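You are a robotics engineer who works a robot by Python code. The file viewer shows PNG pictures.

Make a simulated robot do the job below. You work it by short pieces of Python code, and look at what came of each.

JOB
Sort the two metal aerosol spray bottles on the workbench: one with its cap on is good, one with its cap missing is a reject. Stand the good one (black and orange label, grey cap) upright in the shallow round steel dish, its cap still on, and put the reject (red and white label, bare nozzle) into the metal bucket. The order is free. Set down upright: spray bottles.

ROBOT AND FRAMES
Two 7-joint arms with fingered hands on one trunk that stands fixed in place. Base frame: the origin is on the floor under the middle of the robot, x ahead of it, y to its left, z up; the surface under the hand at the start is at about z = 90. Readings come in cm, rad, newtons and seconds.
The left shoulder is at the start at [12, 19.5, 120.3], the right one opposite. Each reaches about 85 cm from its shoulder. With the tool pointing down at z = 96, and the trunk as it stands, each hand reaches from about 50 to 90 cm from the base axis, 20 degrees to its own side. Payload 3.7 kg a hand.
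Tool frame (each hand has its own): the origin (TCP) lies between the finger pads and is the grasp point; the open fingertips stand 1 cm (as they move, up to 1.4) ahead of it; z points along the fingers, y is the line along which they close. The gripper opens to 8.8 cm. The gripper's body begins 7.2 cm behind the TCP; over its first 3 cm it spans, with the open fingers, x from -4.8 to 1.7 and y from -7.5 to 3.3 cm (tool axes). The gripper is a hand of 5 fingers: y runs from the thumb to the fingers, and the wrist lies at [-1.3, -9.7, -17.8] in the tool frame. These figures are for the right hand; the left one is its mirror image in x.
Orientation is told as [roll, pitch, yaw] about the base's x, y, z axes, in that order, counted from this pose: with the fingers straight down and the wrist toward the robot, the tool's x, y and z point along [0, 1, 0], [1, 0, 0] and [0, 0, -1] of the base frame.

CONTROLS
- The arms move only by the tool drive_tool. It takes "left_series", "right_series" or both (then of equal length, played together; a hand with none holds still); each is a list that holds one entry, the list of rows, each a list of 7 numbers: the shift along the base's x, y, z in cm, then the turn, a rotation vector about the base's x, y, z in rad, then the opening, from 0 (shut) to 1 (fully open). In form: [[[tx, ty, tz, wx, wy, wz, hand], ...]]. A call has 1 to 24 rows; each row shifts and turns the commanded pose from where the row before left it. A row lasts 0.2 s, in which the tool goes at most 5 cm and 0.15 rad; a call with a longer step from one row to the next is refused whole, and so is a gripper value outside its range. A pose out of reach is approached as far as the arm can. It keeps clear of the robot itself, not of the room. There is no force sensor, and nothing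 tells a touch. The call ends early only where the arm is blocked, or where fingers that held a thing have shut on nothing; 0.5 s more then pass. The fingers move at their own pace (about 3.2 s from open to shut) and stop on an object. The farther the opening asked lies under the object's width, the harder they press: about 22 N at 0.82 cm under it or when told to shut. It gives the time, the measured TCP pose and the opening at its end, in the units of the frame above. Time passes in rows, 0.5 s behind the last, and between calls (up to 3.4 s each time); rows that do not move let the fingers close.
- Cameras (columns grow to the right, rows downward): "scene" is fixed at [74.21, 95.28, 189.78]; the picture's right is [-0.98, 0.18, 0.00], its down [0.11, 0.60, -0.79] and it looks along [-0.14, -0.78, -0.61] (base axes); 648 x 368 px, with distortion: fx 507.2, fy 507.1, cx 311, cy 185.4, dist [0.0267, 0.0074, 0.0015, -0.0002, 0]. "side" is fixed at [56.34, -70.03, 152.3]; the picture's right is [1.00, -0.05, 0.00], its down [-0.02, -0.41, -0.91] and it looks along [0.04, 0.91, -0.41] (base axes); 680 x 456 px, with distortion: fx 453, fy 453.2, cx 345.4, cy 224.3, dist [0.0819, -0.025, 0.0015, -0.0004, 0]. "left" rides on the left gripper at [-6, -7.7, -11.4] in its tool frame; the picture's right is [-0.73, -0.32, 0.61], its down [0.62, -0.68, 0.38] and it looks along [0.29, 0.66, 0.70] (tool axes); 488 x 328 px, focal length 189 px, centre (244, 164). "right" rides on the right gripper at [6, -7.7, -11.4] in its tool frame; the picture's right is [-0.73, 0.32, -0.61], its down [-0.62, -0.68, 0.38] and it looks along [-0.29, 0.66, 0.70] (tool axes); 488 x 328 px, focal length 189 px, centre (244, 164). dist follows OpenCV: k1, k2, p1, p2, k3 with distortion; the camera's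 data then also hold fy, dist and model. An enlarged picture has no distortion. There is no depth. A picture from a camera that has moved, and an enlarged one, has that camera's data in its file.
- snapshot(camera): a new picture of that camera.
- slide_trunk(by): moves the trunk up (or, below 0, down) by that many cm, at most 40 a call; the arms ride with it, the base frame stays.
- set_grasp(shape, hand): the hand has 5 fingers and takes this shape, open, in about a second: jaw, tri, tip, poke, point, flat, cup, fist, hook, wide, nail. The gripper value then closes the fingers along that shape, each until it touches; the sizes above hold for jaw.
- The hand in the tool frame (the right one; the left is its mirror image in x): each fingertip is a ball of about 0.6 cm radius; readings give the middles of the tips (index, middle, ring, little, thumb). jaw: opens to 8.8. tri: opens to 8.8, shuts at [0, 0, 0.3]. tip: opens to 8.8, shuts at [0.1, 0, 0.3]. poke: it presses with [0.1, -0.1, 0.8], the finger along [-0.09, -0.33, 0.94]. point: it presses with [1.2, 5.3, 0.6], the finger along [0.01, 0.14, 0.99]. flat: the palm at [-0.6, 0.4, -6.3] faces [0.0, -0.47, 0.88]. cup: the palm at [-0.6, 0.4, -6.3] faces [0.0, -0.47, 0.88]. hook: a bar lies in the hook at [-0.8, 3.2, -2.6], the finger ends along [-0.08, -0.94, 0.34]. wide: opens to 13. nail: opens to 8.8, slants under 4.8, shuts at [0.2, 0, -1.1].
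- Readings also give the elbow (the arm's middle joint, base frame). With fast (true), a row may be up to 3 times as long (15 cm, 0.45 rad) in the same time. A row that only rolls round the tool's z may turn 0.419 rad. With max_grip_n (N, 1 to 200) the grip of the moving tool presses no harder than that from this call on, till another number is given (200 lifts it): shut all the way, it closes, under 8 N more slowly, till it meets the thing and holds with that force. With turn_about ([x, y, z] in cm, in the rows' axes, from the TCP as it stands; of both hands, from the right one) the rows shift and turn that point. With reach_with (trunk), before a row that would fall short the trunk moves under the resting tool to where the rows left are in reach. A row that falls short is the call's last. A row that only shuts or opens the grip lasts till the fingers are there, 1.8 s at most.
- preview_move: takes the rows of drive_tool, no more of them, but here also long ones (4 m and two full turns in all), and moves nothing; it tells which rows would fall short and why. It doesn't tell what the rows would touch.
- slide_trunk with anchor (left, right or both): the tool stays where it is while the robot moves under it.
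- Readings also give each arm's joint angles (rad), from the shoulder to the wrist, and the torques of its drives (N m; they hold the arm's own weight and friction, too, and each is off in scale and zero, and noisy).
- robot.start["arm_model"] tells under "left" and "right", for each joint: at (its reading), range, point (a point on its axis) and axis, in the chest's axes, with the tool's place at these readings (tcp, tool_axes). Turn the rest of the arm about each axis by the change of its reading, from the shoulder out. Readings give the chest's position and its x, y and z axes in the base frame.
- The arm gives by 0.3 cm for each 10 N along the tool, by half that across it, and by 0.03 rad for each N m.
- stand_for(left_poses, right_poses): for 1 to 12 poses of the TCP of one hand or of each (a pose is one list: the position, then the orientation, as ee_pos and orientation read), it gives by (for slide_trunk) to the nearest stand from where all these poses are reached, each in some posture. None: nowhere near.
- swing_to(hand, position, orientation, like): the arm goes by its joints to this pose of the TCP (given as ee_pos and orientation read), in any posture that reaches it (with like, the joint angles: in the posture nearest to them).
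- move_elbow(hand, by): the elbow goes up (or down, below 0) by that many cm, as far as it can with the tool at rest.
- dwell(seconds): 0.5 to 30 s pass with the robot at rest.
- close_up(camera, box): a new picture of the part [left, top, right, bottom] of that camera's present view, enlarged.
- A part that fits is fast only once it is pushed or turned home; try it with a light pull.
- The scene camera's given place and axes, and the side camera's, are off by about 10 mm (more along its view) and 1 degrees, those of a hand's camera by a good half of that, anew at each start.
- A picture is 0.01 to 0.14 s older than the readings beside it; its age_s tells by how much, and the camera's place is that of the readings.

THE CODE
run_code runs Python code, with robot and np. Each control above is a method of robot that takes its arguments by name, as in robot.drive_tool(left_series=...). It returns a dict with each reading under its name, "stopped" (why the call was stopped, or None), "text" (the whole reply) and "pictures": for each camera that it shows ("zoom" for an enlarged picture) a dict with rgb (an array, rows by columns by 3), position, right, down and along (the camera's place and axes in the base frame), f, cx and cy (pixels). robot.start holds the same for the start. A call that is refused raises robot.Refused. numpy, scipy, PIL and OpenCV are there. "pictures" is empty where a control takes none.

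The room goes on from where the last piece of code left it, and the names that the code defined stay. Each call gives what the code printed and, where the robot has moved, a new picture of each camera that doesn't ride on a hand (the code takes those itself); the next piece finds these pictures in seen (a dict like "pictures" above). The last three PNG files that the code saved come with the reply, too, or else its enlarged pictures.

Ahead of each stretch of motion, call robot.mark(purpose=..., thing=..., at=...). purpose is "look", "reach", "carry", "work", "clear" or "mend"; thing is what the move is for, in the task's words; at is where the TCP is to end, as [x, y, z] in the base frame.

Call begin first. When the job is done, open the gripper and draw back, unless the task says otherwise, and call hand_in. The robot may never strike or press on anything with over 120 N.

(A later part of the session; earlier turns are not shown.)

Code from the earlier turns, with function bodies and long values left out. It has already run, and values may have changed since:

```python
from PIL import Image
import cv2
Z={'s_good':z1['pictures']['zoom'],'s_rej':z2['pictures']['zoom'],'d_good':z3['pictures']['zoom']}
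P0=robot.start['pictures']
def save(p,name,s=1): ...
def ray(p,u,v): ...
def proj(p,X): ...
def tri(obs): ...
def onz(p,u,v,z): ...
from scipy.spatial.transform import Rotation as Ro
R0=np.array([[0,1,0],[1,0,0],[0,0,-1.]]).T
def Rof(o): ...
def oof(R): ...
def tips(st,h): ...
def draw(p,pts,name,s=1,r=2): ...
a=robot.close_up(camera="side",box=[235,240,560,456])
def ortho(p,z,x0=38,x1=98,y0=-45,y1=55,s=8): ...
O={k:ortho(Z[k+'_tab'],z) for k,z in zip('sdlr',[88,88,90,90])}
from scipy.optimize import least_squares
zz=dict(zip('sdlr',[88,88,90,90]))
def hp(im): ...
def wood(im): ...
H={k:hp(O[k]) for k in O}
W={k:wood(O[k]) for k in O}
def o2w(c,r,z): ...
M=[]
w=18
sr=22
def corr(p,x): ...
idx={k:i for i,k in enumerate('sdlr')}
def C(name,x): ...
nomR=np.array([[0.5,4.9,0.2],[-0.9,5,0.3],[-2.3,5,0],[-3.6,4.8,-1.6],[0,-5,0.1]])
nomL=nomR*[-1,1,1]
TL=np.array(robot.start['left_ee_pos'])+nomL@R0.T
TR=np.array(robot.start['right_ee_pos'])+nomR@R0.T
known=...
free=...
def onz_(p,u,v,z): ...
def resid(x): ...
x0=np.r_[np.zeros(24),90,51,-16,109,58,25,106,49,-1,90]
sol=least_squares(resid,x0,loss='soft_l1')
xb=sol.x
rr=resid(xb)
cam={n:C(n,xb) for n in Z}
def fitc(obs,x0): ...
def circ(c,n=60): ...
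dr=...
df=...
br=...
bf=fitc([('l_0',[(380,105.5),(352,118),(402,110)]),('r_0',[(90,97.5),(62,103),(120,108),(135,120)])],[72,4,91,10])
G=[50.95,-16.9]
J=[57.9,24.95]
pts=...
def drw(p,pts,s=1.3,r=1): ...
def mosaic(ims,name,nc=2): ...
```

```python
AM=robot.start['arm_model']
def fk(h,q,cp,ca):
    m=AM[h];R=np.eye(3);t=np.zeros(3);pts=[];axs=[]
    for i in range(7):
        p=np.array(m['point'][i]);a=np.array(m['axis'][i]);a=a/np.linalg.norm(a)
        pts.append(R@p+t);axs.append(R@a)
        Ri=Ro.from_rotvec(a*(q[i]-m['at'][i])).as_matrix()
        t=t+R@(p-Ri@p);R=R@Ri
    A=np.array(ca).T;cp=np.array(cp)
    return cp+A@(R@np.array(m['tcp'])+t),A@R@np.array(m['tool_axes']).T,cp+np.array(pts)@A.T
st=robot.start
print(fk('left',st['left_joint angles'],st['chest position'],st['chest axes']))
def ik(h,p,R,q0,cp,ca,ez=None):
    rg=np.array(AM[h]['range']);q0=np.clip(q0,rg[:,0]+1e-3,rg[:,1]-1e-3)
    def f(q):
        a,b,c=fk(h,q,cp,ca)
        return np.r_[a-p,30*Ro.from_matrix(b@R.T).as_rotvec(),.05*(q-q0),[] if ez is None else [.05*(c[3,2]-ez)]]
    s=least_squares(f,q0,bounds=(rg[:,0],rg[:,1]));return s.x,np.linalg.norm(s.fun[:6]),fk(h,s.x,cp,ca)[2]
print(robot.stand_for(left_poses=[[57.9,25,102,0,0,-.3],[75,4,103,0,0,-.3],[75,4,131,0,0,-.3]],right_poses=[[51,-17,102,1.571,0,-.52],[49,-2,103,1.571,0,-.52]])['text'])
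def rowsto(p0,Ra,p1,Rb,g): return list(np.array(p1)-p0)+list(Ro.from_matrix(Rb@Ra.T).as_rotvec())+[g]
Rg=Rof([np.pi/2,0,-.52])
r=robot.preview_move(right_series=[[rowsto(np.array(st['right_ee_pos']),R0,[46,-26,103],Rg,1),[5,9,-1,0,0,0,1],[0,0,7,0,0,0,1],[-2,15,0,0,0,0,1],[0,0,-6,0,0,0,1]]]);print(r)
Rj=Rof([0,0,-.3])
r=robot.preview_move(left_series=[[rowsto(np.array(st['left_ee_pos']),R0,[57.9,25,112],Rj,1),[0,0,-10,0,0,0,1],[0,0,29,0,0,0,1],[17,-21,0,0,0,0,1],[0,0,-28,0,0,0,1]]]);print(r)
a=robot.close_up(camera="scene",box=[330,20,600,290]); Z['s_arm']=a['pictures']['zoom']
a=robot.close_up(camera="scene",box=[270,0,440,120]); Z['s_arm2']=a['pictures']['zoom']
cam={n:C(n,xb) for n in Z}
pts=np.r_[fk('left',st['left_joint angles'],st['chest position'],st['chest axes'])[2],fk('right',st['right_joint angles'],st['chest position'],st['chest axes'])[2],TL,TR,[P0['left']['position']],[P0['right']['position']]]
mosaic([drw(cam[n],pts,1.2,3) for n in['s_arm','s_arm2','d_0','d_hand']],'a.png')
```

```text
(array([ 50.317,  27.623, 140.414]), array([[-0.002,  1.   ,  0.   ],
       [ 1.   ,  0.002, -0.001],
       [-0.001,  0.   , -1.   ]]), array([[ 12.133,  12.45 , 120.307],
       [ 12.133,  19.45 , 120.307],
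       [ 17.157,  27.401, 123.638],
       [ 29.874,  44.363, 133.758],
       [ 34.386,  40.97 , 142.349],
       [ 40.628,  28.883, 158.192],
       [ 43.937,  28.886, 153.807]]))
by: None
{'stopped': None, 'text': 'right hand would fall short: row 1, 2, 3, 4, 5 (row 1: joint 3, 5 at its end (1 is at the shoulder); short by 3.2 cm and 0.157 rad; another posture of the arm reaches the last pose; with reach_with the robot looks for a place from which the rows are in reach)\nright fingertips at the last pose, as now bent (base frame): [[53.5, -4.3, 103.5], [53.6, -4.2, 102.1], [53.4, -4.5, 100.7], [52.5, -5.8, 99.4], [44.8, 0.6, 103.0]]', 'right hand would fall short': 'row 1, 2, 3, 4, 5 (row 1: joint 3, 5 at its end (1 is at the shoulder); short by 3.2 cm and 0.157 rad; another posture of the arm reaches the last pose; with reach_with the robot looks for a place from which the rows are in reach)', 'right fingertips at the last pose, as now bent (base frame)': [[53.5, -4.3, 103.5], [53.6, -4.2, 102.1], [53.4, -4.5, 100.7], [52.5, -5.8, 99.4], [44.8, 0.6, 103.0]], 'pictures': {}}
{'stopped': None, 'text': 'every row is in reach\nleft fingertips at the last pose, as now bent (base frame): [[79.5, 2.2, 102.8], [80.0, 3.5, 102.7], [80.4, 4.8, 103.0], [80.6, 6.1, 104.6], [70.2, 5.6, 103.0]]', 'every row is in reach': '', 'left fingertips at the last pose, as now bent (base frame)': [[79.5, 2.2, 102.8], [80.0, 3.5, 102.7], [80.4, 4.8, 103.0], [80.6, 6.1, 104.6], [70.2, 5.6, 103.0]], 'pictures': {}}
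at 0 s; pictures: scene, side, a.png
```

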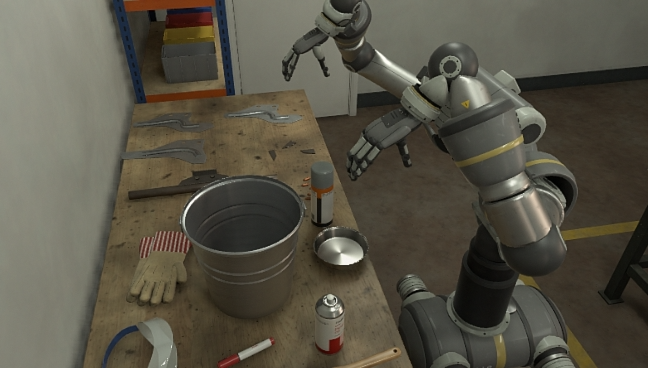

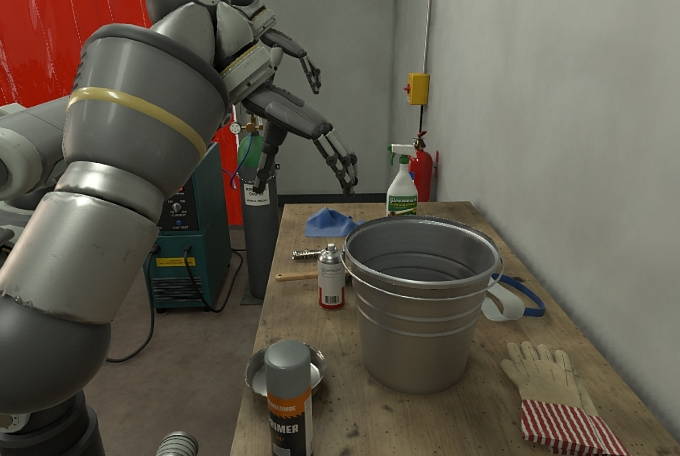

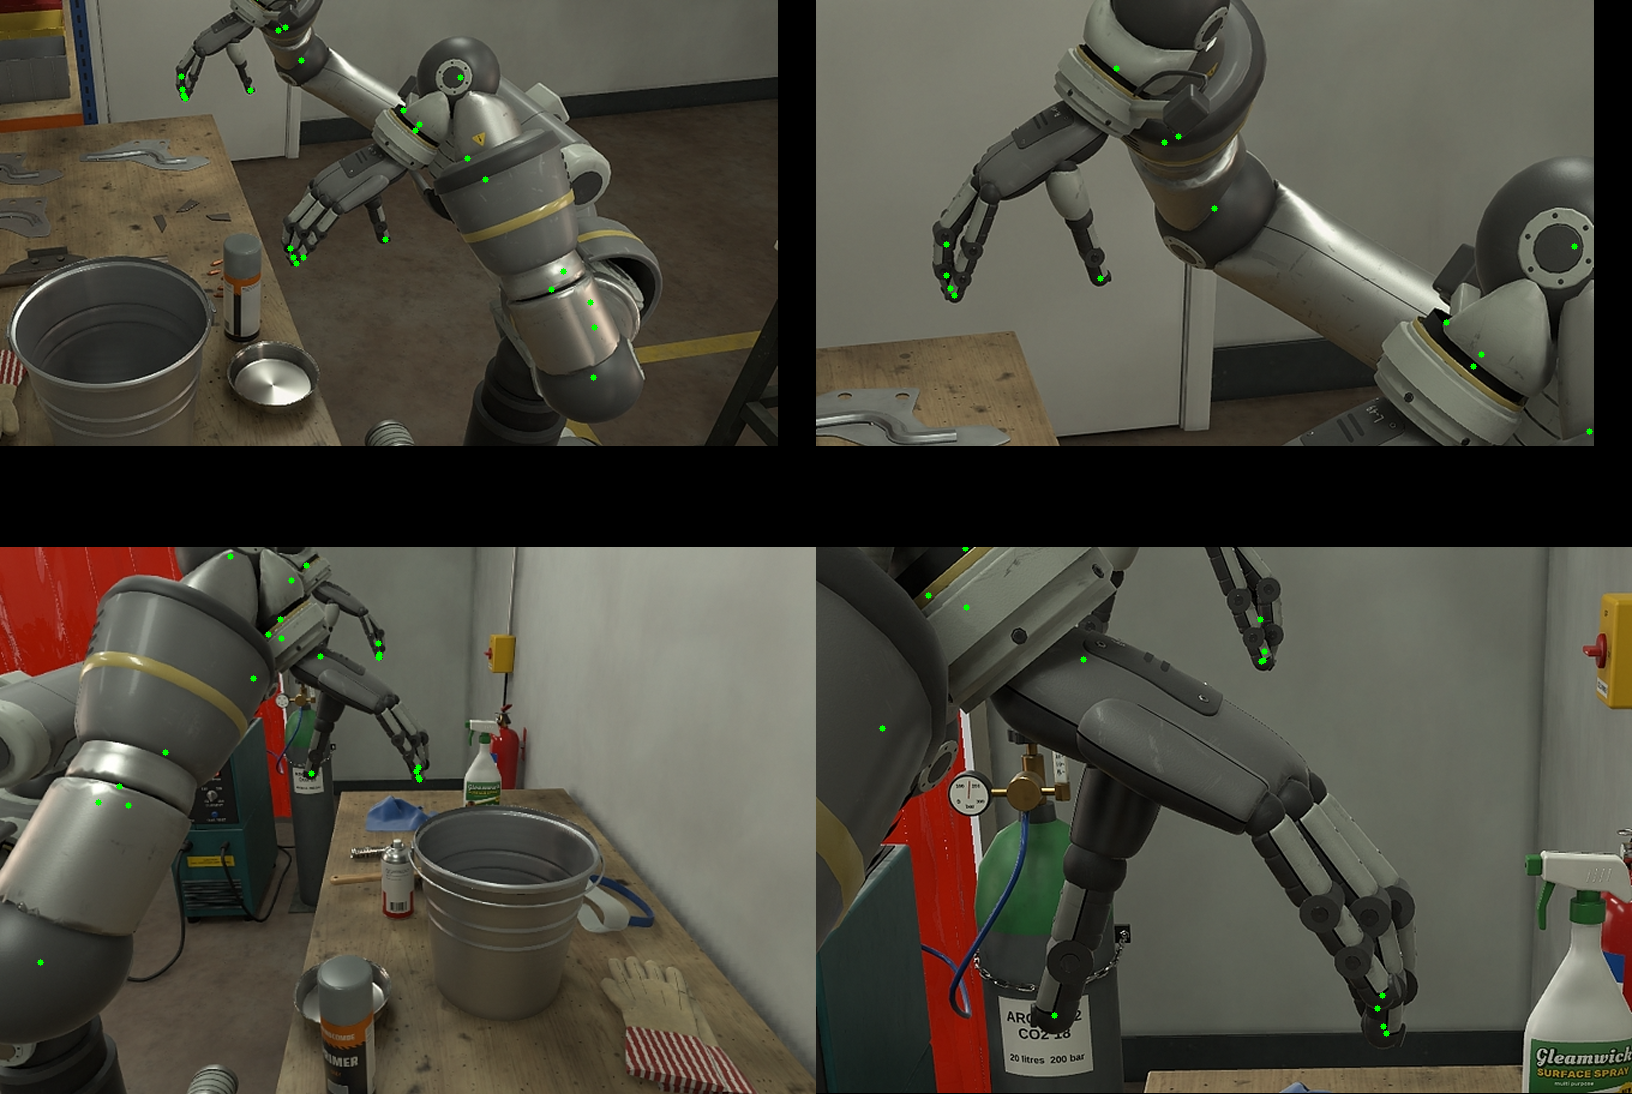

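```python
cp0=np.array(st['chest position']);ca0=np.array(st['chest axes'])
rng=np.random.default_rng(0)
for phi in [0,20,40,60,75,90,105,120]:
    yaw=np.radians(phi-90);Rg=Rof([np.pi/2,0,yaw]);zt=Rg[:,2]
    g=np.array([51,-17,102.]);d=np.array([49,-2,103.2]);pre=g-8*zt
    s=robot.stand_for(right_poses=[list(p)+[1.571,0,yaw] for p in [pre,g,d,d+[0,0,6],d-8*zt]])['text']
    r=robot.preview_move(right_series=[[rowsto(np.array(st['right_ee_pos']),R0,pre,Rg,1),list(g-pre)+[0,0,0,1],[0,0,7,0,0,0,1],[-2,15,0,0,0,0,1],[0,0,-6,0,0,0,1]]])
    print(phi,s,r['text'].split('\n')[0][:220])
    for dz in [0,18]:
        q=np.array(st['right_joint angles']);p0=np.array(st['right_ee_pos']);rv=Ro.from_matrix(Rg@R0.T).as_rotvec();em=0
        for t in np.linspace(0,1,12):
            q,e,pt=ik('right',p0+(pre-p0)*t,Ro.from_rotvec(rv*t).as_matrix()@R0,q,cp0+[0,0,dz],ca0);em=max(em,e)
        q,e,pt=ik('right',g,Rg,q,cp0+[0,0,dz],ca0)
        q2,e2,pt2=ik('right',d,Rg,q,cp0+[0,0,dz],ca0)
        print('    ',dz,round(em,2),q.round(2),pt[3].round(),q2.round(2),round(e2,2),pt2[3].round())
```

```text
0 by: None right hand would fall short: row 1, 2, 3, 4, 5 (row 1: joint 4 at its end (1 is at the shoulder); short by 22.9 cm and 1.344 rad; another posture of the arm reaches the last pose; with reach_with the robot looks for a pl
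     0 9.54 [ 2.24 -0.05 -2.57  2.33 -2.07  2.01  1.53] [ 43. -16. 132.] [ 2.24 -0.4  -2.44  2.1  -1.84  2.01  1.52] 1.86 [ 40.  -5. 131.]
     18 12.24 [ 1.53  0.22 -2.57  1.73 -2.84  2.01  1.24] [ 43. -25. 127.] [ 1.69 -0.35 -2.57  1.66 -2.15  2.01  1.4 ] 6.46 [ 42.  -7. 132.]
20 by: None right hand would fall short: row 1, 2, 3, 4, 5 (row 1: joint 4 at its end (1 is at the shoulder); short by 21.4 cm and 1.152 rad; another posture of the arm reaches the last pose; with reach_with the robot looks for a pl
     0 9.79 [-0.18 -0.4   0.12  2.41 -2.86  0.33 -2.15] [ 2. -7. 91.] [-0.38 -0.4  -0.46  2.18 -2.3  -0.38 -3.  ] 6.5 [-3. -5. 94.]
     18 3.46 [-0.2  -0.31  0.08  1.89 -2.7  -0.2  -2.25] [  1. -10. 108.] [-0.26 -0.4  -0.29  1.78 -2.42 -0.51 -2.74] 0.0 [  0.  -6. 110.]
40 by: None right hand would fall short: row 1, 2, 3, 4, 5 (row 1: joint 4 at its end (1 is at the shoulder); short by 18.6 cm and 0.925 rad; another posture of the arm reaches the last pose; with reach_with the robot looks for a pl
     0 8.94 [ 2.53  2.15 -2.57  2.51 -2.86  0.36 -0.78] [  1. -48. 107.] [ 2.2  -0.06 -2.57  2.42 -2.86  2.01  1.19] 3.31 [ 44. -16. 130.]
     18 0.71 [-0.19  0.11 -0.04  1.9  -2.86 -0.11 -1.77] [  1. -23. 107.] [-0.26 -0.24 -0.23  1.89 -2.86 -0.15 -2.16] 0.0 [ -1. -11. 109.]
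60 by: 10.0 right hand would fall short: row 1, 2, 3, 4, 5 (row 1: joint 3, 5 at its end (1 is at the shoulder); short by 5.5 cm and 0.262 rad; another posture of the arm reaches the last pose; with reach_with the robot looks for a 
     0 2.03 [ 1.88  1.26 -2.47  2.35 -1.07 -1.   -2.45] [ 24. -51. 119.] [ 1.67  0.72 -2.24  2.44 -0.71 -1.49 -2.77] 0.0 [ 38. -40. 115.]
     18 6.26 [ 1.34  0.91 -2.36  1.82 -1.28 -1.3  -2.18] [ 31. -44. 126.] [ 1.24  0.6  -2.23  1.91 -1.04 -1.43 -2.53] 0.0 [ 36. -36. 121.]
75 by: 0.0 right hand would fall short: row 1, 2, 3, 4 (row 1: joint 3, 7 at its end (1 is at the shoulder); short by 5.0 cm and 0.227 rad; another posture of the arm reaches the last pose; with reach_with the robot looks for a pla
     0 0.0 [ 0.77  1.39 -1.17  2.22 -1.54 -0.44 -2.09] [ 17. -52. 114.] [ 1.06  1.01 -1.49  2.38 -0.78 -0.73 -3.  ] 0.0 [ 27. -46. 107.]
     18 0.0 [ 0.17  0.88 -0.63  1.7  -2.71 -0.45 -1.33] [ 13. -44. 116.] [ 0.1   0.51 -0.59  1.86 -2.85 -0.12 -1.53] 0.0 [ 11. -34. 108.]
90 by: 0.0 right hand would fall short: row 1, 2, 3, 4, 5 (row 1: joint 7 at its end (1 is at the shoulder); short by 8.3 cm and 0.384 rad; another posture of the arm reaches the last pose; with reach_with the robot looks for a pla
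     0 7.84 [ 2.47  1.72 -2.57  2.33 -0.47  0.17 -3.  ] [ 11. -53. 116.] [ 1.74  0.98 -2.18  2.26 -1.2  -0.67 -2.32] 0.0 [ 33. -46. 117.]
     18 3.94 [ 0.17  0.06  0.39  1.67 -1.57  1.31 -3.  ] [ 13. -23. 105.] [ 0.05  0.14 -0.12  1.83 -1.57  0.77 -3.  ] 1.89 [  9. -24. 105.]
105 by: 0.0 every row is in reach
     0 0.0 [ 0.29  0.82 -0.12  1.87 -0.87  0.9  -2.92] [ 16. -44.  98.] [ 0.43  0.66 -0.44  2.1  -1.37  0.59 -2.53] 0.0 [ 20. -39.  94.]
     18 5.31 [ 0.31  0.09  0.41  1.53 -1.57  1.59 -3.  ] [ 17. -24. 106.] [ 0.18  0.09 -0.02  1.7  -1.57  1.15 -3.  ] 2.38 [ 13. -22. 105.]
120 by: -10.0 every row is in reach
     0 0.0 [ 0.49  0.72 -0.17  1.67 -0.88  1.26 -2.92] [ 21. -41.  97.] [ 0.54  0.55 -0.4   1.92 -1.18  0.95 -2.7 ] 0.0 [ 23. -36.  93.]
     18 7.26 [ 0.44  0.12  0.38  1.38 -1.57  1.82 -3.  ] [ 21. -25. 107.] [ 0.33  0.06  0.01  1.56 -1.57  1.45 -3.  ] 3.11 [ 18. -22. 105.]
at 0 s; pictures: scene, side
```

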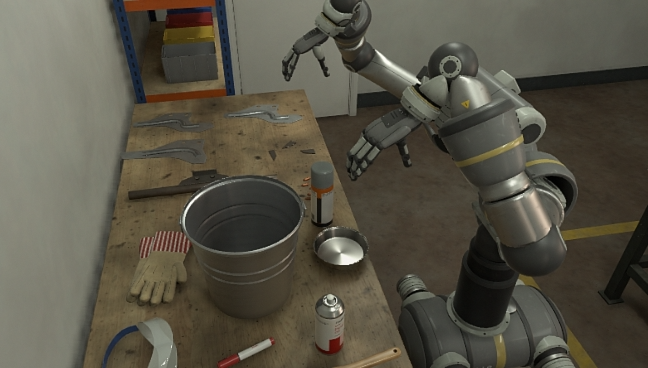

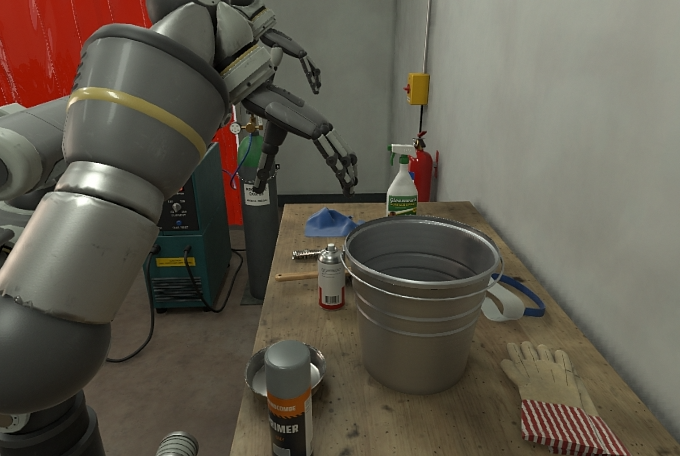

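```python
import time
t=time.time()
# probe: hand axis along the reach direction, so only the wrist's distance counts
wl=np.array([1.3,-9.7,-17.8])
for el in [10,35,60]:
    e=np.radians(el);dirv=np.array([np.cos(e),0,np.sin(e)])
    pitch=-(e+np.radians(53)); R=Rof([0,pitch,0])
    out=[]
    for L in [52,55,58,60,62,64,66]:
        w=np.array([12,19.5,139.6])+L*dirv;p=w-R@wl
        out.append((L,robot.stand_for(left_poses=[list(p)+list(oof(R))])['by']))
    print(el,out,time.time()-t)
a=robot.close_up(camera="scene",box=[390,170,620,368])
```

```text
10 [(52, -10.0), (55, -10.0), (58, None), (60, None), (62, None), (64, None), (66, None)] 0.8578958511352539
35 [(52, None), (55, None), (58, None), (60, None), (62, None), (64, None), (66, None)] 1.7232749462127686
60 [(52, None), (55, None), (58, None), (60, None), (62, None), (64, None), (66, None)] 2.647674322128296
at 0 s; pictures: scene, side, 060_zoom.png
```

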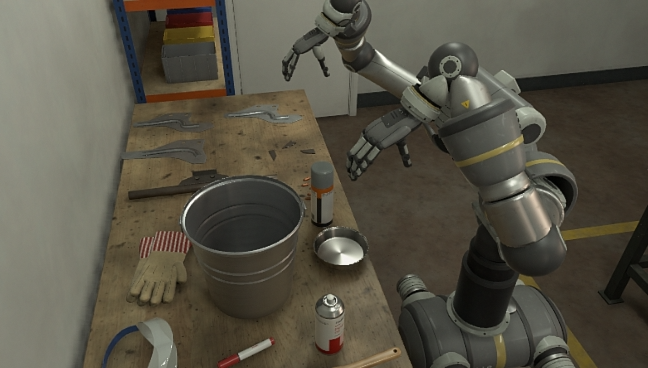

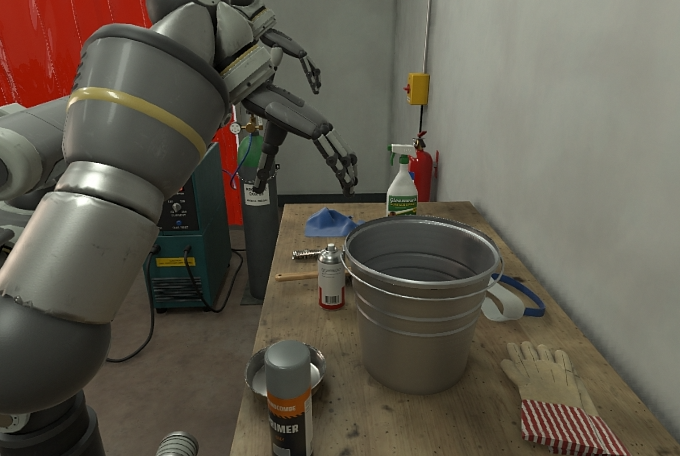

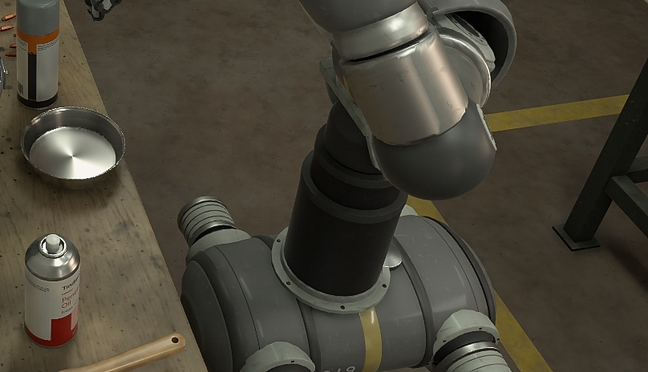

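```python
R=Rof([0,0,-.3])
for z in [95,103,115,131,145,160]:
    print(z,[(x,robot.stand_for(left_poses=[[x,4,z,0,0,-.3]])['by']) for x in [50,60,65,70,74,78,82,86,90,95]])
for x in [-10,0,10,20,30]:
    R=Rof([0,-1.4,0])
    print(x,[(z,robot.stand_for(left_poses=[list(np.array([x,30,z])-R@wl)+[0,-1.4,0]])['by']) for z in [170,174,178,182,186,190,194,198]])
```

```text
95 [(50, 0.0), (60, 0.0), (65, 0.0), (70, 0.0), (74, -10.0), (78, -10.0), (82, -20.0), (86, -20.0), (90, -20.0), (95, None)]
103 [(50, 0.0), (60, 0.0), (65, 0.0), (70, 0.0), (74, -10.0), (78, -10.0), (82, -20.0), (86, -20.0), (90, -20.0), (95, None)]
115 [(50, 0.0), (60, 0.0), (65, 0.0), (70, 0.0), (74, -10.0), (78, -10.0), (82, -10.0), (86, None), (90, None), (95, None)]
131 [(50, 0.0), (60, 0.0), (65, 0.0), (70, 0.0), (74, -10.0), (78, None), (82, None), (86, None), (90, None), (95, None)]
145 [(50, 10.0), (60, 10.0), (65, 10.0), (70, None), (74, None), (78, None), (82, None), (86, None), (90, None), (95, None)]
160 [(50, 10.0), (60, None), (65, None), (70, None), (74, None), (78, None), (82, None), (86, None), (90, None), (95, None)]
-10 [(170, 10.0), (174, 10.0), (178, 10.0), (182, 10.0), (186, 10.0), (190, None), (194, None), (198, None)]
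0 [(170, 10.0), (174, 10.0), (178, 10.0), (182, 10.0), (186, 10.0), (190, 10.0), (194, None), (198, None)]
10 [(170, 0.0), (174, 10.0), (178, 10.0), (182, 10.0), (186, 10.0), (190, 10.0), (194, None), (198, None)]
20 [(170, 0.0), (174, 10.0), (178, 10.0), (182, 10.0), (186, 10.0), (190, None), (194, None), (198, None)]
30 [(170, 10.0), (174, 10.0), (178, 10.0), (182, 10.0), (186, None), (190, None), (194, None), (198, None)]
at 0 s; pictures: scene, side
```

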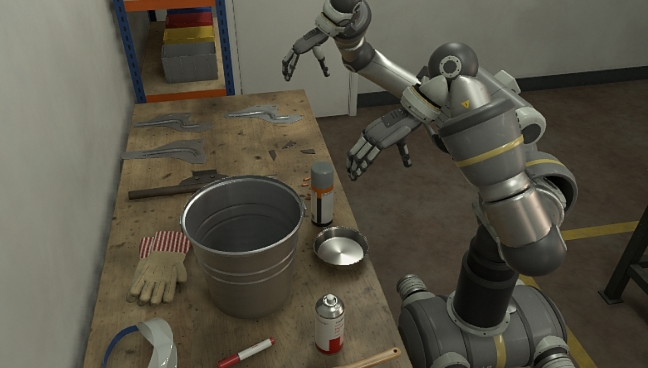

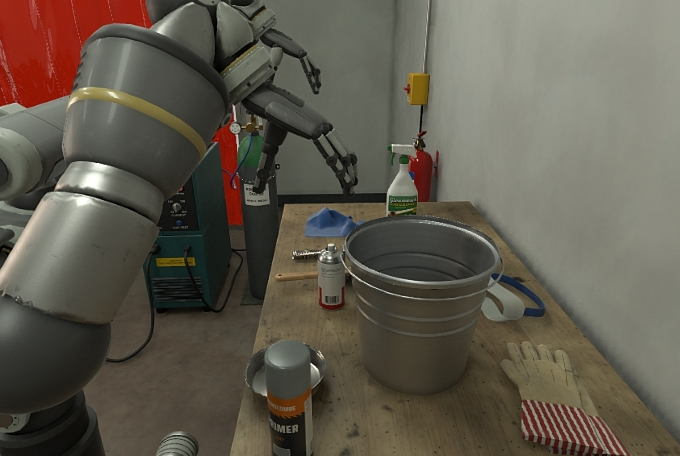

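```python
from math import comb
cmd={h:[np.array(st[h+'_ee_pos'],float),R0.copy(),1.0] for h in('left','right')}
def bez(P,t):
    n=len(P)-1;return sum(comb(n,i)*(1-t)**(n-i)*t**i*np.array(P[i],float) for i in range(n+1))
def ease(n,a=.25):
    t=(np.arange(n)+.5)/n;v=np.minimum(1,np.minimum(t,1-t)/a);return np.r_[0,np.cumsum(v)/v.sum()]
def plan(h,ctrl,R1=None,n=10,g=None,rend=1.,rstart=0.):
    p0,Ra,g0=cmd[h];R1=Ra if R1 is None else R1;g=g0 if g is None else g
    P=[p0]+list(ctrl);tt=np.linspace(0,1,300);B=np.array([bez(P,t) for t in tt]);L=np.r_[0,np.cumsum(np.linalg.norm(np.diff(B,axis=0),axis=1))]
    rv=Ro.from_matrix(R1@Ra.T).as_rotvec();S=ease(n)
    ps=np.array([bez(P,np.interp(s*L[-1],L,tt)) for s in S]);fr=np.clip((S-rstart)/(rend-rstart),0,1)
    rows=[[float(v) for v in list(ps[i+1]-ps[i])+list(rv*(fr[i+1]-fr[i]))+[g]] for i in range(n)]
    return rows,[(ps[i],Ro.from_rotvec(rv*fr[i]).as_matrix()@Ra) for i in range(n+1)]
def show(r,h):
    print('stopped',r['stopped'],'t',r['time_s'])
    for k in['ee_pos','orientation','finger_gap','fingertips','joint angles','joint torques','elbow']: print(' ',k,r[h+'_'+k])
    print('  chest',r['chest position'])
def go(h,rows,**kw):
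    global last
    r=robot.drive_tool(**{h+'_series':[rows]},**kw);last=r
    for w in rows:
        cmd[h][0]=cmd[h][0]+np.array(w[:3]);cmd[h][1]=Ro.from_rotvec(w[3:6]).as_matrix()@cmd[h][1];cmd[h][2]=w[6]
    show(r,h);print('  cmd',cmd[h][0],oof(cmd[h][1]));return r
Rg=Rof([np.pi/2,0,np.radians(15)]);zt=Rg[:,2]
gG=np.array([50.95,-16.9,102.])+0.3*zt
pre=gG-7.5*zt
rows,poses=plan('right',[[54.5,-31,124],gG-17*zt+[0,0,1],pre],Rg,n=17,rend=.9)
print(np.array(rows).round(2))
print(robot.preview_move(right_series=[rows+[list(gG-pre)+[0,0,0,1],[0,0,7,0,0,0,1],[-2,15,0,0,0,0,1],[0,0,-6,0,0,0,1],list(-9*zt)+[0,0,0,1]]])['text'])
q=np.array(st['right_joint angles'])
for p,R in poses[::2]+poses[-1:]:
    q,e,pt=ik('right',p,R,q,cp0,ca0);print(p.round(1),q.round(2),round(e,2),pt[3].round(),pt[5].round())
```

```text
[[ 0.01 -0.24 -0.27  0.02  0.    0.    1.  ]
 [ 0.02 -0.7  -0.81  0.05  0.01  0.01  1.  ]
 [ 0.04 -1.11 -1.41  0.08  0.01  0.01  1.  ]
 [ 0.06 -1.43 -2.07  0.11  0.01  0.01  1.  ]
 [ 0.07 -1.54 -2.64  0.14  0.02  0.02  1.  ]
 [ 0.06 -1.32 -2.75  0.14  0.02  0.02  1.  ]
 [ 0.05 -1.11 -2.84  0.14  0.02  0.02  1.  ]
 [ 0.04 -0.89 -2.92  0.14  0.02  0.02  1.  ]
 [ 0.01 -0.65 -2.98  0.14  0.02  0.02  1.  ]
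 [-0.02 -0.38 -3.03  0.14  0.02  0.02  1.  ]
 [-0.08 -0.05 -3.05  0.14  0.02  0.02  1.  ]
 [-0.16  0.38 -3.02  0.14  0.02  0.02  1.  ]
 [-0.3   1.02 -2.85  0.14  0.02  0.02  1.  ]
 [-0.41  1.53 -1.93  0.08  0.01  0.01  1.  ]
 [-0.4   1.5  -0.88  0.    0.    0.    1.  ]
 [-0.27  1.01 -0.27  0.    0.    0.    1.  ]
 [-0.09  0.34 -0.05  0.    0.    0.    1.  ]]
every row is in reach
right fingertips at the last pose, as now bent (base frame): [[56.0, -8.8, 103.5], [56.1, -8.7, 102.1], [56.2, -9.0, 100.7], [56.4, -10.6, 99.4], [46.5, -11.5, 103.0]]
[ 54.2 -20.2 135.8] [ 2.17  0.76 -0.96  1.72 -1.73  2.01 -2.28] 0.0 [ 36. -41. 131.] [ 45. -21. 154.]
[ 54.2 -21.2 134.7] [ 2.13  0.81 -0.92  1.74 -1.69  1.96 -2.28] 0.0 [ 35. -42. 130.] [ 45. -24. 152.]
[ 54.3 -23.7 131.2] [ 1.97  0.97 -0.84  1.79 -1.58  1.8  -2.27] 0.0 [ 32. -46. 126.] [ 45. -30. 148.]
[ 54.5 -26.6 125.8] [ 1.71  1.2  -0.78  1.83 -1.38  1.49 -2.35] 0.0 [ 26. -50. 121.] [ 46. -37. 141.]
[ 54.5 -28.6 120.1] [ 1.46  1.39 -0.81  1.82 -1.08  1.15 -2.56] 0.0 [ 21. -52. 119.] [ 47. -43. 132.]
[ 54.5 -29.6 114. ] [ 1.22  1.46 -0.88  1.75 -0.66  0.94 -2.93] 0.0 [ 18. -52. 119.] [ 48. -47. 122.]
[ 54.3 -29.3 108. ] [ 0.49  1.18 -0.17  1.65 -0.66  1.05 -3.  ] 0.0 [ 18. -50. 108.] [ 49. -49. 111.]
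[ 53.6 -26.7 103.2] [ 0.38  0.89 -0.04  1.59 -0.73  1.15 -3.  ] 0.0 [ 18. -45. 100.] [ 49. -46. 102.]
[ 52.9 -24.2 102. ] [ 0.34  0.86 -0.05  1.66 -0.77  1.09 -3.  ] 0.0 [ 17. -45.  99.] [ 48. -44. 101.]
[ 52.8 -23.9 102. ] [ 0.34  0.86 -0.05  1.67 -0.77  1.08 -3.  ] 0.0 [ 17. -45.  99.] [ 48. -44. 101.]
at 0 s; pictures: scene, side
```

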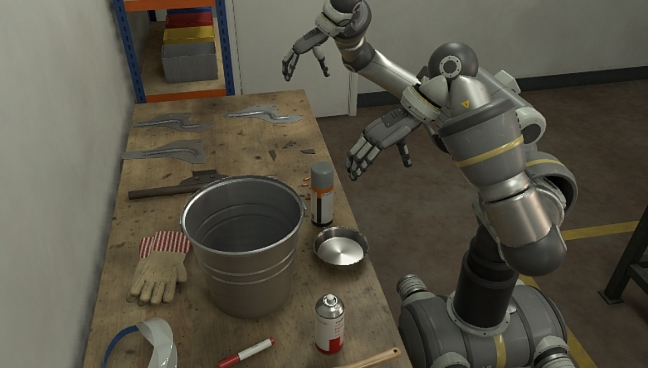

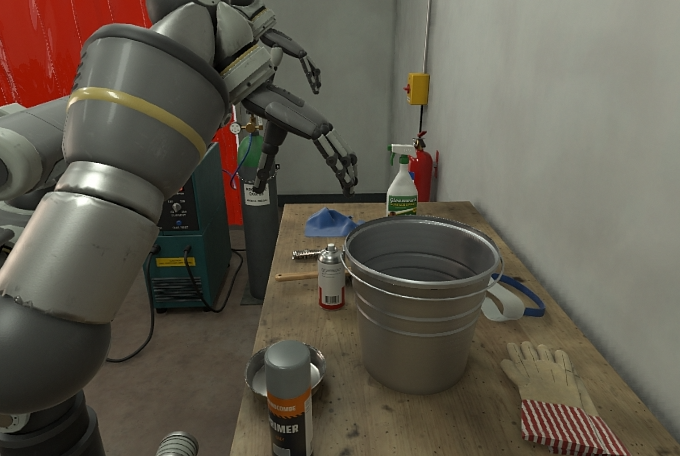

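```python
pre=gG-7.5*zt+[0,0,1.5]
rows,poses=plan('right',[[54.5,-31,124],gG-17*zt+[0,0,3.5],pre],Rg,n=17,rend=.9)
pv=robot.preview_move(right_series=[rows])['text'];print(pv)
assert pv.startswith('every')
robot.mark(purpose="reach",thing="good spray bottle (black and orange label, grey cap)",at=[float(v) for v in gG])
r=go('right',rows)
def zoom(c,box,name):
    Z[name]=robot.close_up(camera=c,box=box)['pictures']['zoom'];return Z[name]
def hcorr(p,h,R):
    x=xb[6*idx[h[0]]:6*idx[h[0]]+6];Q=R@R0.T
    return corr(p,np.r_[Q@x[:3],Q@x[3:]])
pr=robot.snapshot(camera='right')['pictures']['right'];prc=hcorr(pr,'right',Rg)
zoom('scene',[270,110,400,240],'s_1');zoom('side',[180,326,400,456],'d_1')
pts=np.r_[circ(G+[90.6,3],30),circ(G+[109.6,3],30),circ(G+[105,3],30),circ(dr[0]),tips(r,'right')]
mosaic([drw(prc,pts,1.6),drw(C('s_1',xb),pts,1.2),drw(C('d_1',xb),pts,1.15)],'a.png')
```

```text
every row is in reach
right fingertips at the last pose, as now bent (base frame): [[57.6, -22.4, 104.0], [57.7, -22.3, 102.6], [57.7, -22.6, 101.2], [58.0, -24.2, 99.9], [48.0, -25.1, 103.5]]
stopped None t 4.3
  ee_pos [52.79, -23.91, 103.55]
  orientation [1.569, 0.0, 0.263]
  finger_gap 8.78
  fingertips [[0.4, 4.97, 0.14], [-0.85, 4.99, 0.34], [-2.38, 5.07, 0.05], [-3.64, 4.82, -1.59], [-0.01, -5.05, 0.13]]
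  joint angles [0.351, 0.841, -0.01, 1.689, -0.812, 1.1, -2.934]
  joint torques [9.11, 11.74, 5.89, 5.11, 0.76, 0.11, -0.02]
  elbow [17.4, -44.34, 98.46]
  chest [10.18, -0.05, 120.77]
  cmd [ 52.813 -23.855 103.5  ] [1.571 0.    0.262]
at 4 s; pictures: scene, side, a.png
```

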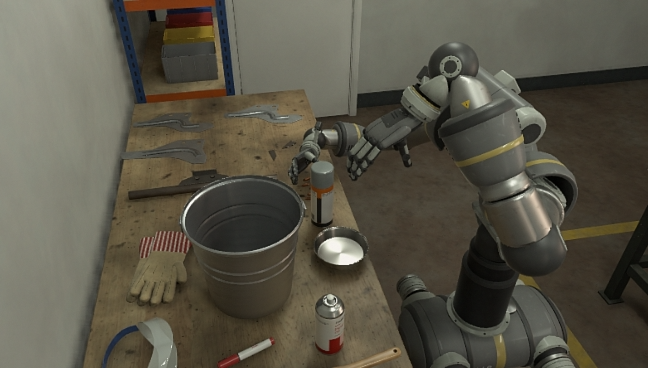

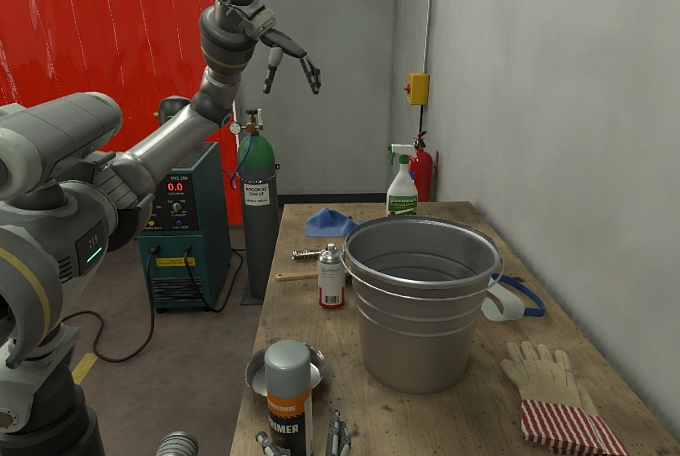

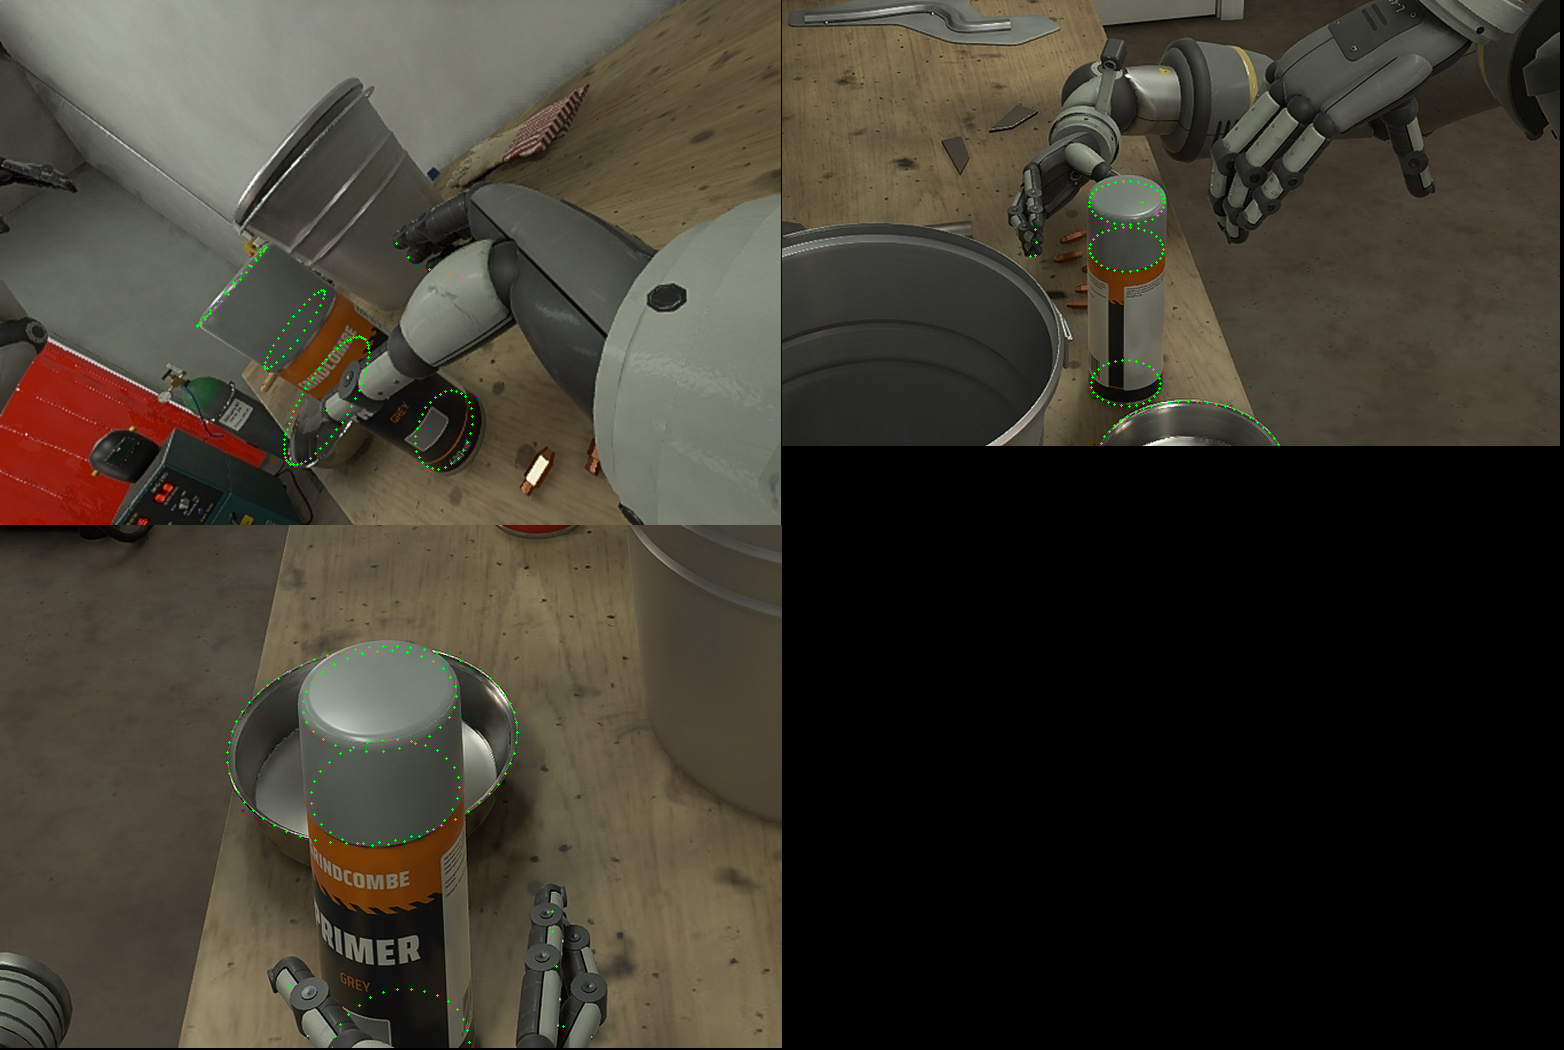

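```python
Z['r_1']=pr;st1=r
zoom('right',[110,130,320,310],'r_1z')
gG=np.array([50.95,-17.05,101.5])+0.35*zt
rows,_=plan('right',[gG-3*zt,gG],n=6)
robot.mark(purpose="reach",thing="good spray bottle (black and orange label, grey cap)",at=[float(v) for v in gG])
r=go('right',rows+[[0,0,0,0,0,0,0.45]],max_grip_n=20)
pr=robot.snapshot(camera='right')['pictures']['right'];prc=hcorr(pr,'right',Rg);Z['r_2']=pr;st2=r
zoom('scene',[270,130,400,270],'s_2');zoom('side',[180,326,400,456],'d_2')
pts=np.r_[circ(G+[90.6,3],30),circ(G+[109.6,3],30),circ(G+[105,3],30),circ(dr[0]),tips(r,'right')]
mosaic([drw(prc,pts,1.6),drw(C('s_2',xb),pts,1.2),drw(C('d_2',xb),pts,1.15),drw(Z['r_1z'],pts[:1],1.6)],'a.png')
```

```text
stopped None t 7.2
  ee_pos [51.02, -16.74, 101.41]
  orientation [1.568, -0.004, 0.264]
  finger_gap 5.75
  fingertips [[0.47, 3.51, 0.23], [-0.99, 3.57, 0.33], [-2.29, 3.64, 0.05], [-3.58, 3.48, -1.0], [0.03, -3.72, 0.33]]
  joint angles [0.284, 0.724, -0.047, 1.862, -0.981, 0.976, -2.868]
  joint torques [8.61, 8.52, 4.76, 5.03, 0.61, 0.26, 0.03]
  elbow [16.14, -41.19, 95.71]
  chest [10.22, -0.05, 120.73]
  cmd [ 50.859 -16.712 101.5  ] [1.571 0.    0.262]
at 7 s; pictures: scene, side, a.png
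```

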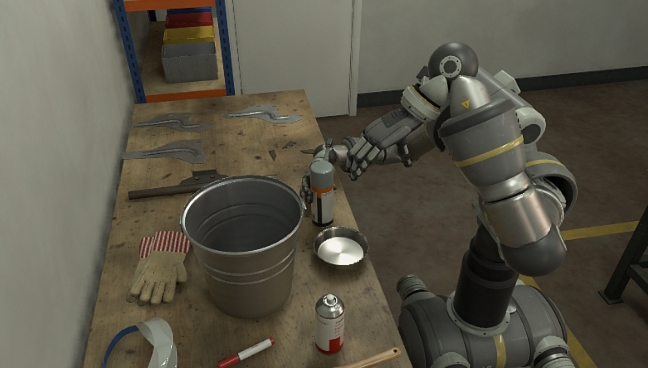

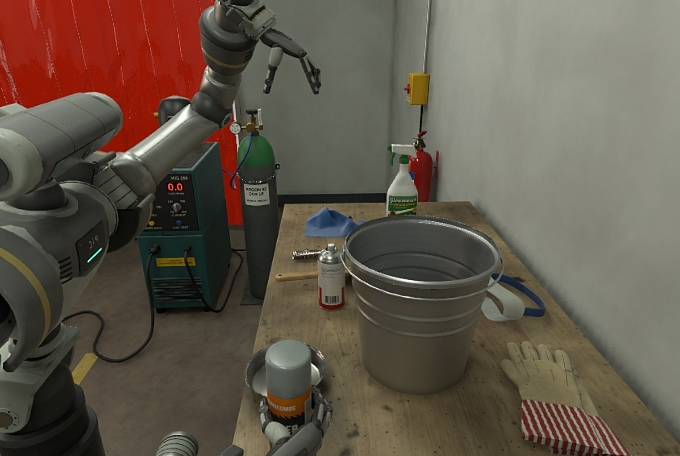

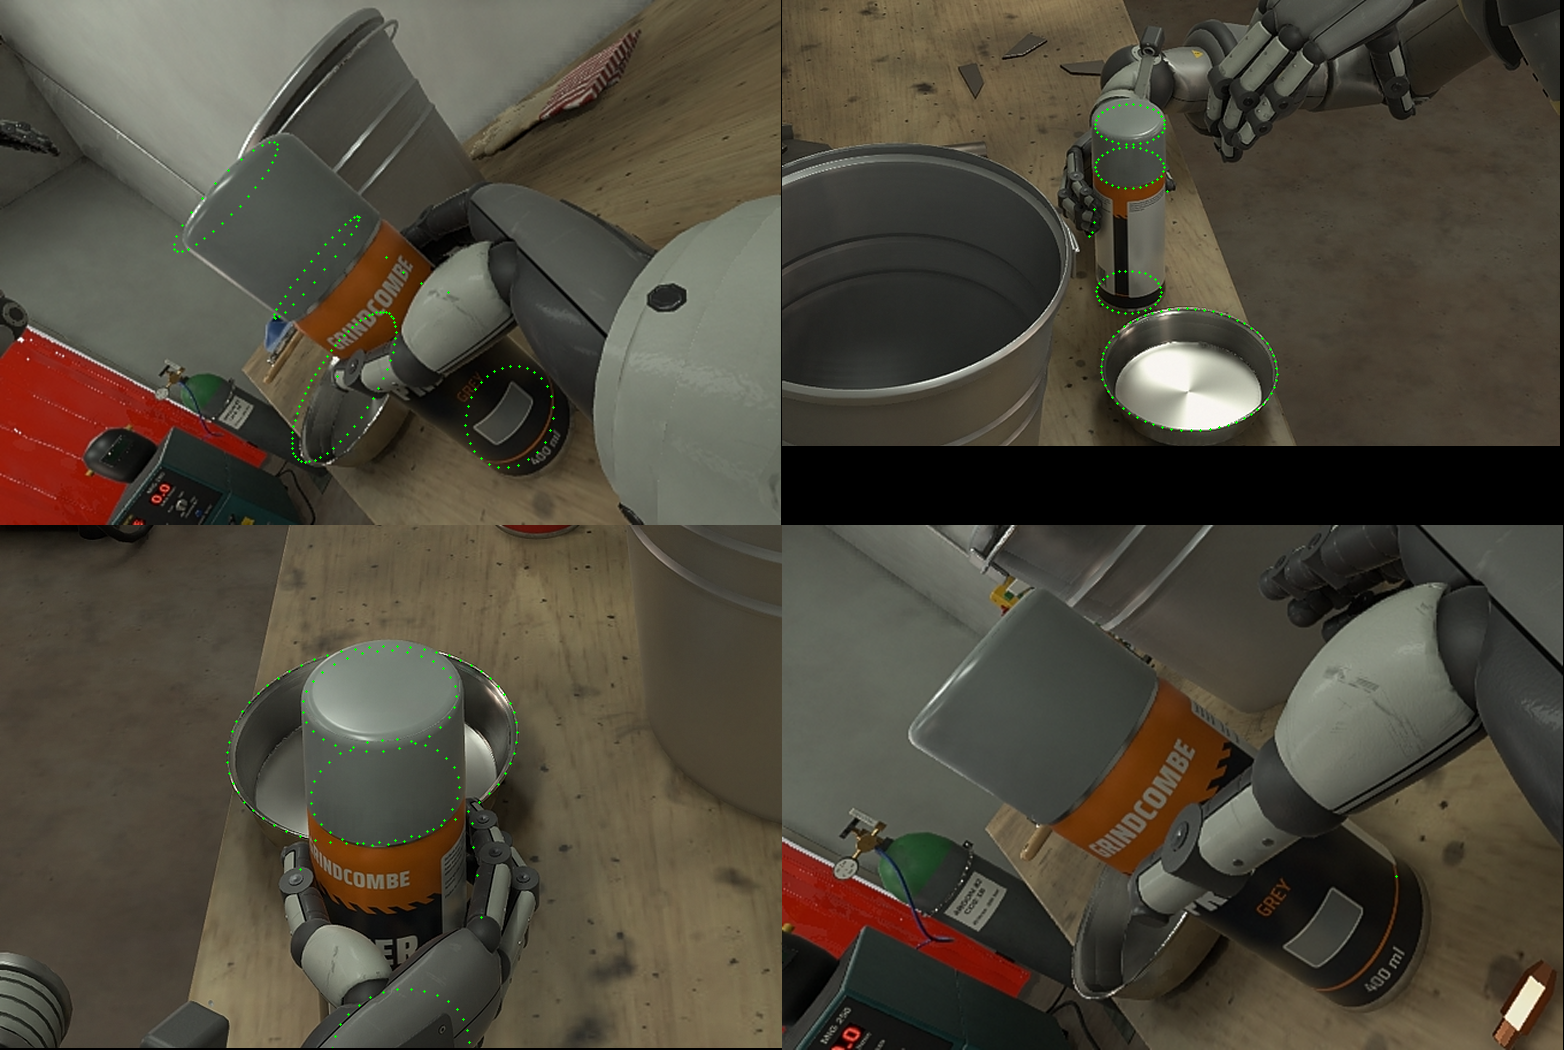

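```python
dG=np.array([48.9,-1.9,101.5])+0.35*zt
p0=cmd['right'][0]
rows,poses=plan('right',[p0+[0,0,10.5],dG+[0,0,11],dG+[0,0,3.2]],n=14)
for p,R in poses: print(np.hypot(*(p-dG)[:2]).round(1),(p[2]-101.5).round(1),end=' | ')
pv=robot.preview_move(right_series=[rows])['text'];print(pv)
assert pv.startswith('every')
robot.mark(purpose="carry",thing="good spray bottle to the shallow round steel dish",at=[float(v) for v in dG+[0,0,.8]])
r=go('right',rows);st3=r
pr=robot.snapshot(camera='right')['pictures']['right'];prc=hcorr(pr,'right',Rg);Z['r_3']=pr
zoom('scene',[290,175,400,280],'s_3');zoom('side',[220,280,360,420],'d_3');zoom('right',[230,180,400,328],'r_3z')
D=[48.9,-1.8]
pts=np.r_[circ(D+[93.8,3],30),circ(D+[112.8,3],30),circ(D+[108.2,3],30),circ(dr[0]),tips(r,'right')]
mosaic([drw(prc,pts,1.6),drw(C('s_3',xb),pts,1.2),drw(C('d_3',xb),pts,1.15),drw(Z['r_3z'],pts[:1],1.6)],'a.png')
```

```text
15.3 0.0 | 15.3 0.3 | 15.2 1.2 | 14.9 2.8 | 14.0 4.7 | 12.5 6.4 | 10.7 7.6 | 8.6 8.3 | 6.5 8.5 | 4.3 8.3 | 2.3 7.4 | 0.7 5.9 | 0.1 4.4 | 0.0 3.5 | 0.0 3.2 | every row is in reach
right fingertips at the last pose, as now bent (base frame): [[52.2, -0.4, 105.2], [52.3, -0.4, 103.7], [52.4, -0.7, 102.4], [52.5, -1.6, 101.1], [45.2, -2.2, 104.8]]
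stopped None t 10.6
  ee_pos [48.85, -1.6, 104.69]
  orientation [1.571, 0.001, 0.264]
  finger_gap 5.54
  fingertips [[0.47, 3.51, 0.23], [-0.86, 3.62, 0.27], [-2.29, 3.64, 0.05], [-3.47, 3.45, -1.0], [-0.12, -3.74, 0.22]]
  joint angles [0.469, 0.684, -0.459, 2.133, -1.414, 0.569, -2.447]
  joint torques [11.67, 4.85, 5.8, 6.83, 0.76, -0.66, 0.05]
  elbow [20.64, -39.62, 94.71]
  chest [10.22, -0.05, 120.75]
  cmd [ 48.809  -1.562 104.7  ] [1.571 0.    0.262]
at 11 s; pictures: scene, side, a.png
```

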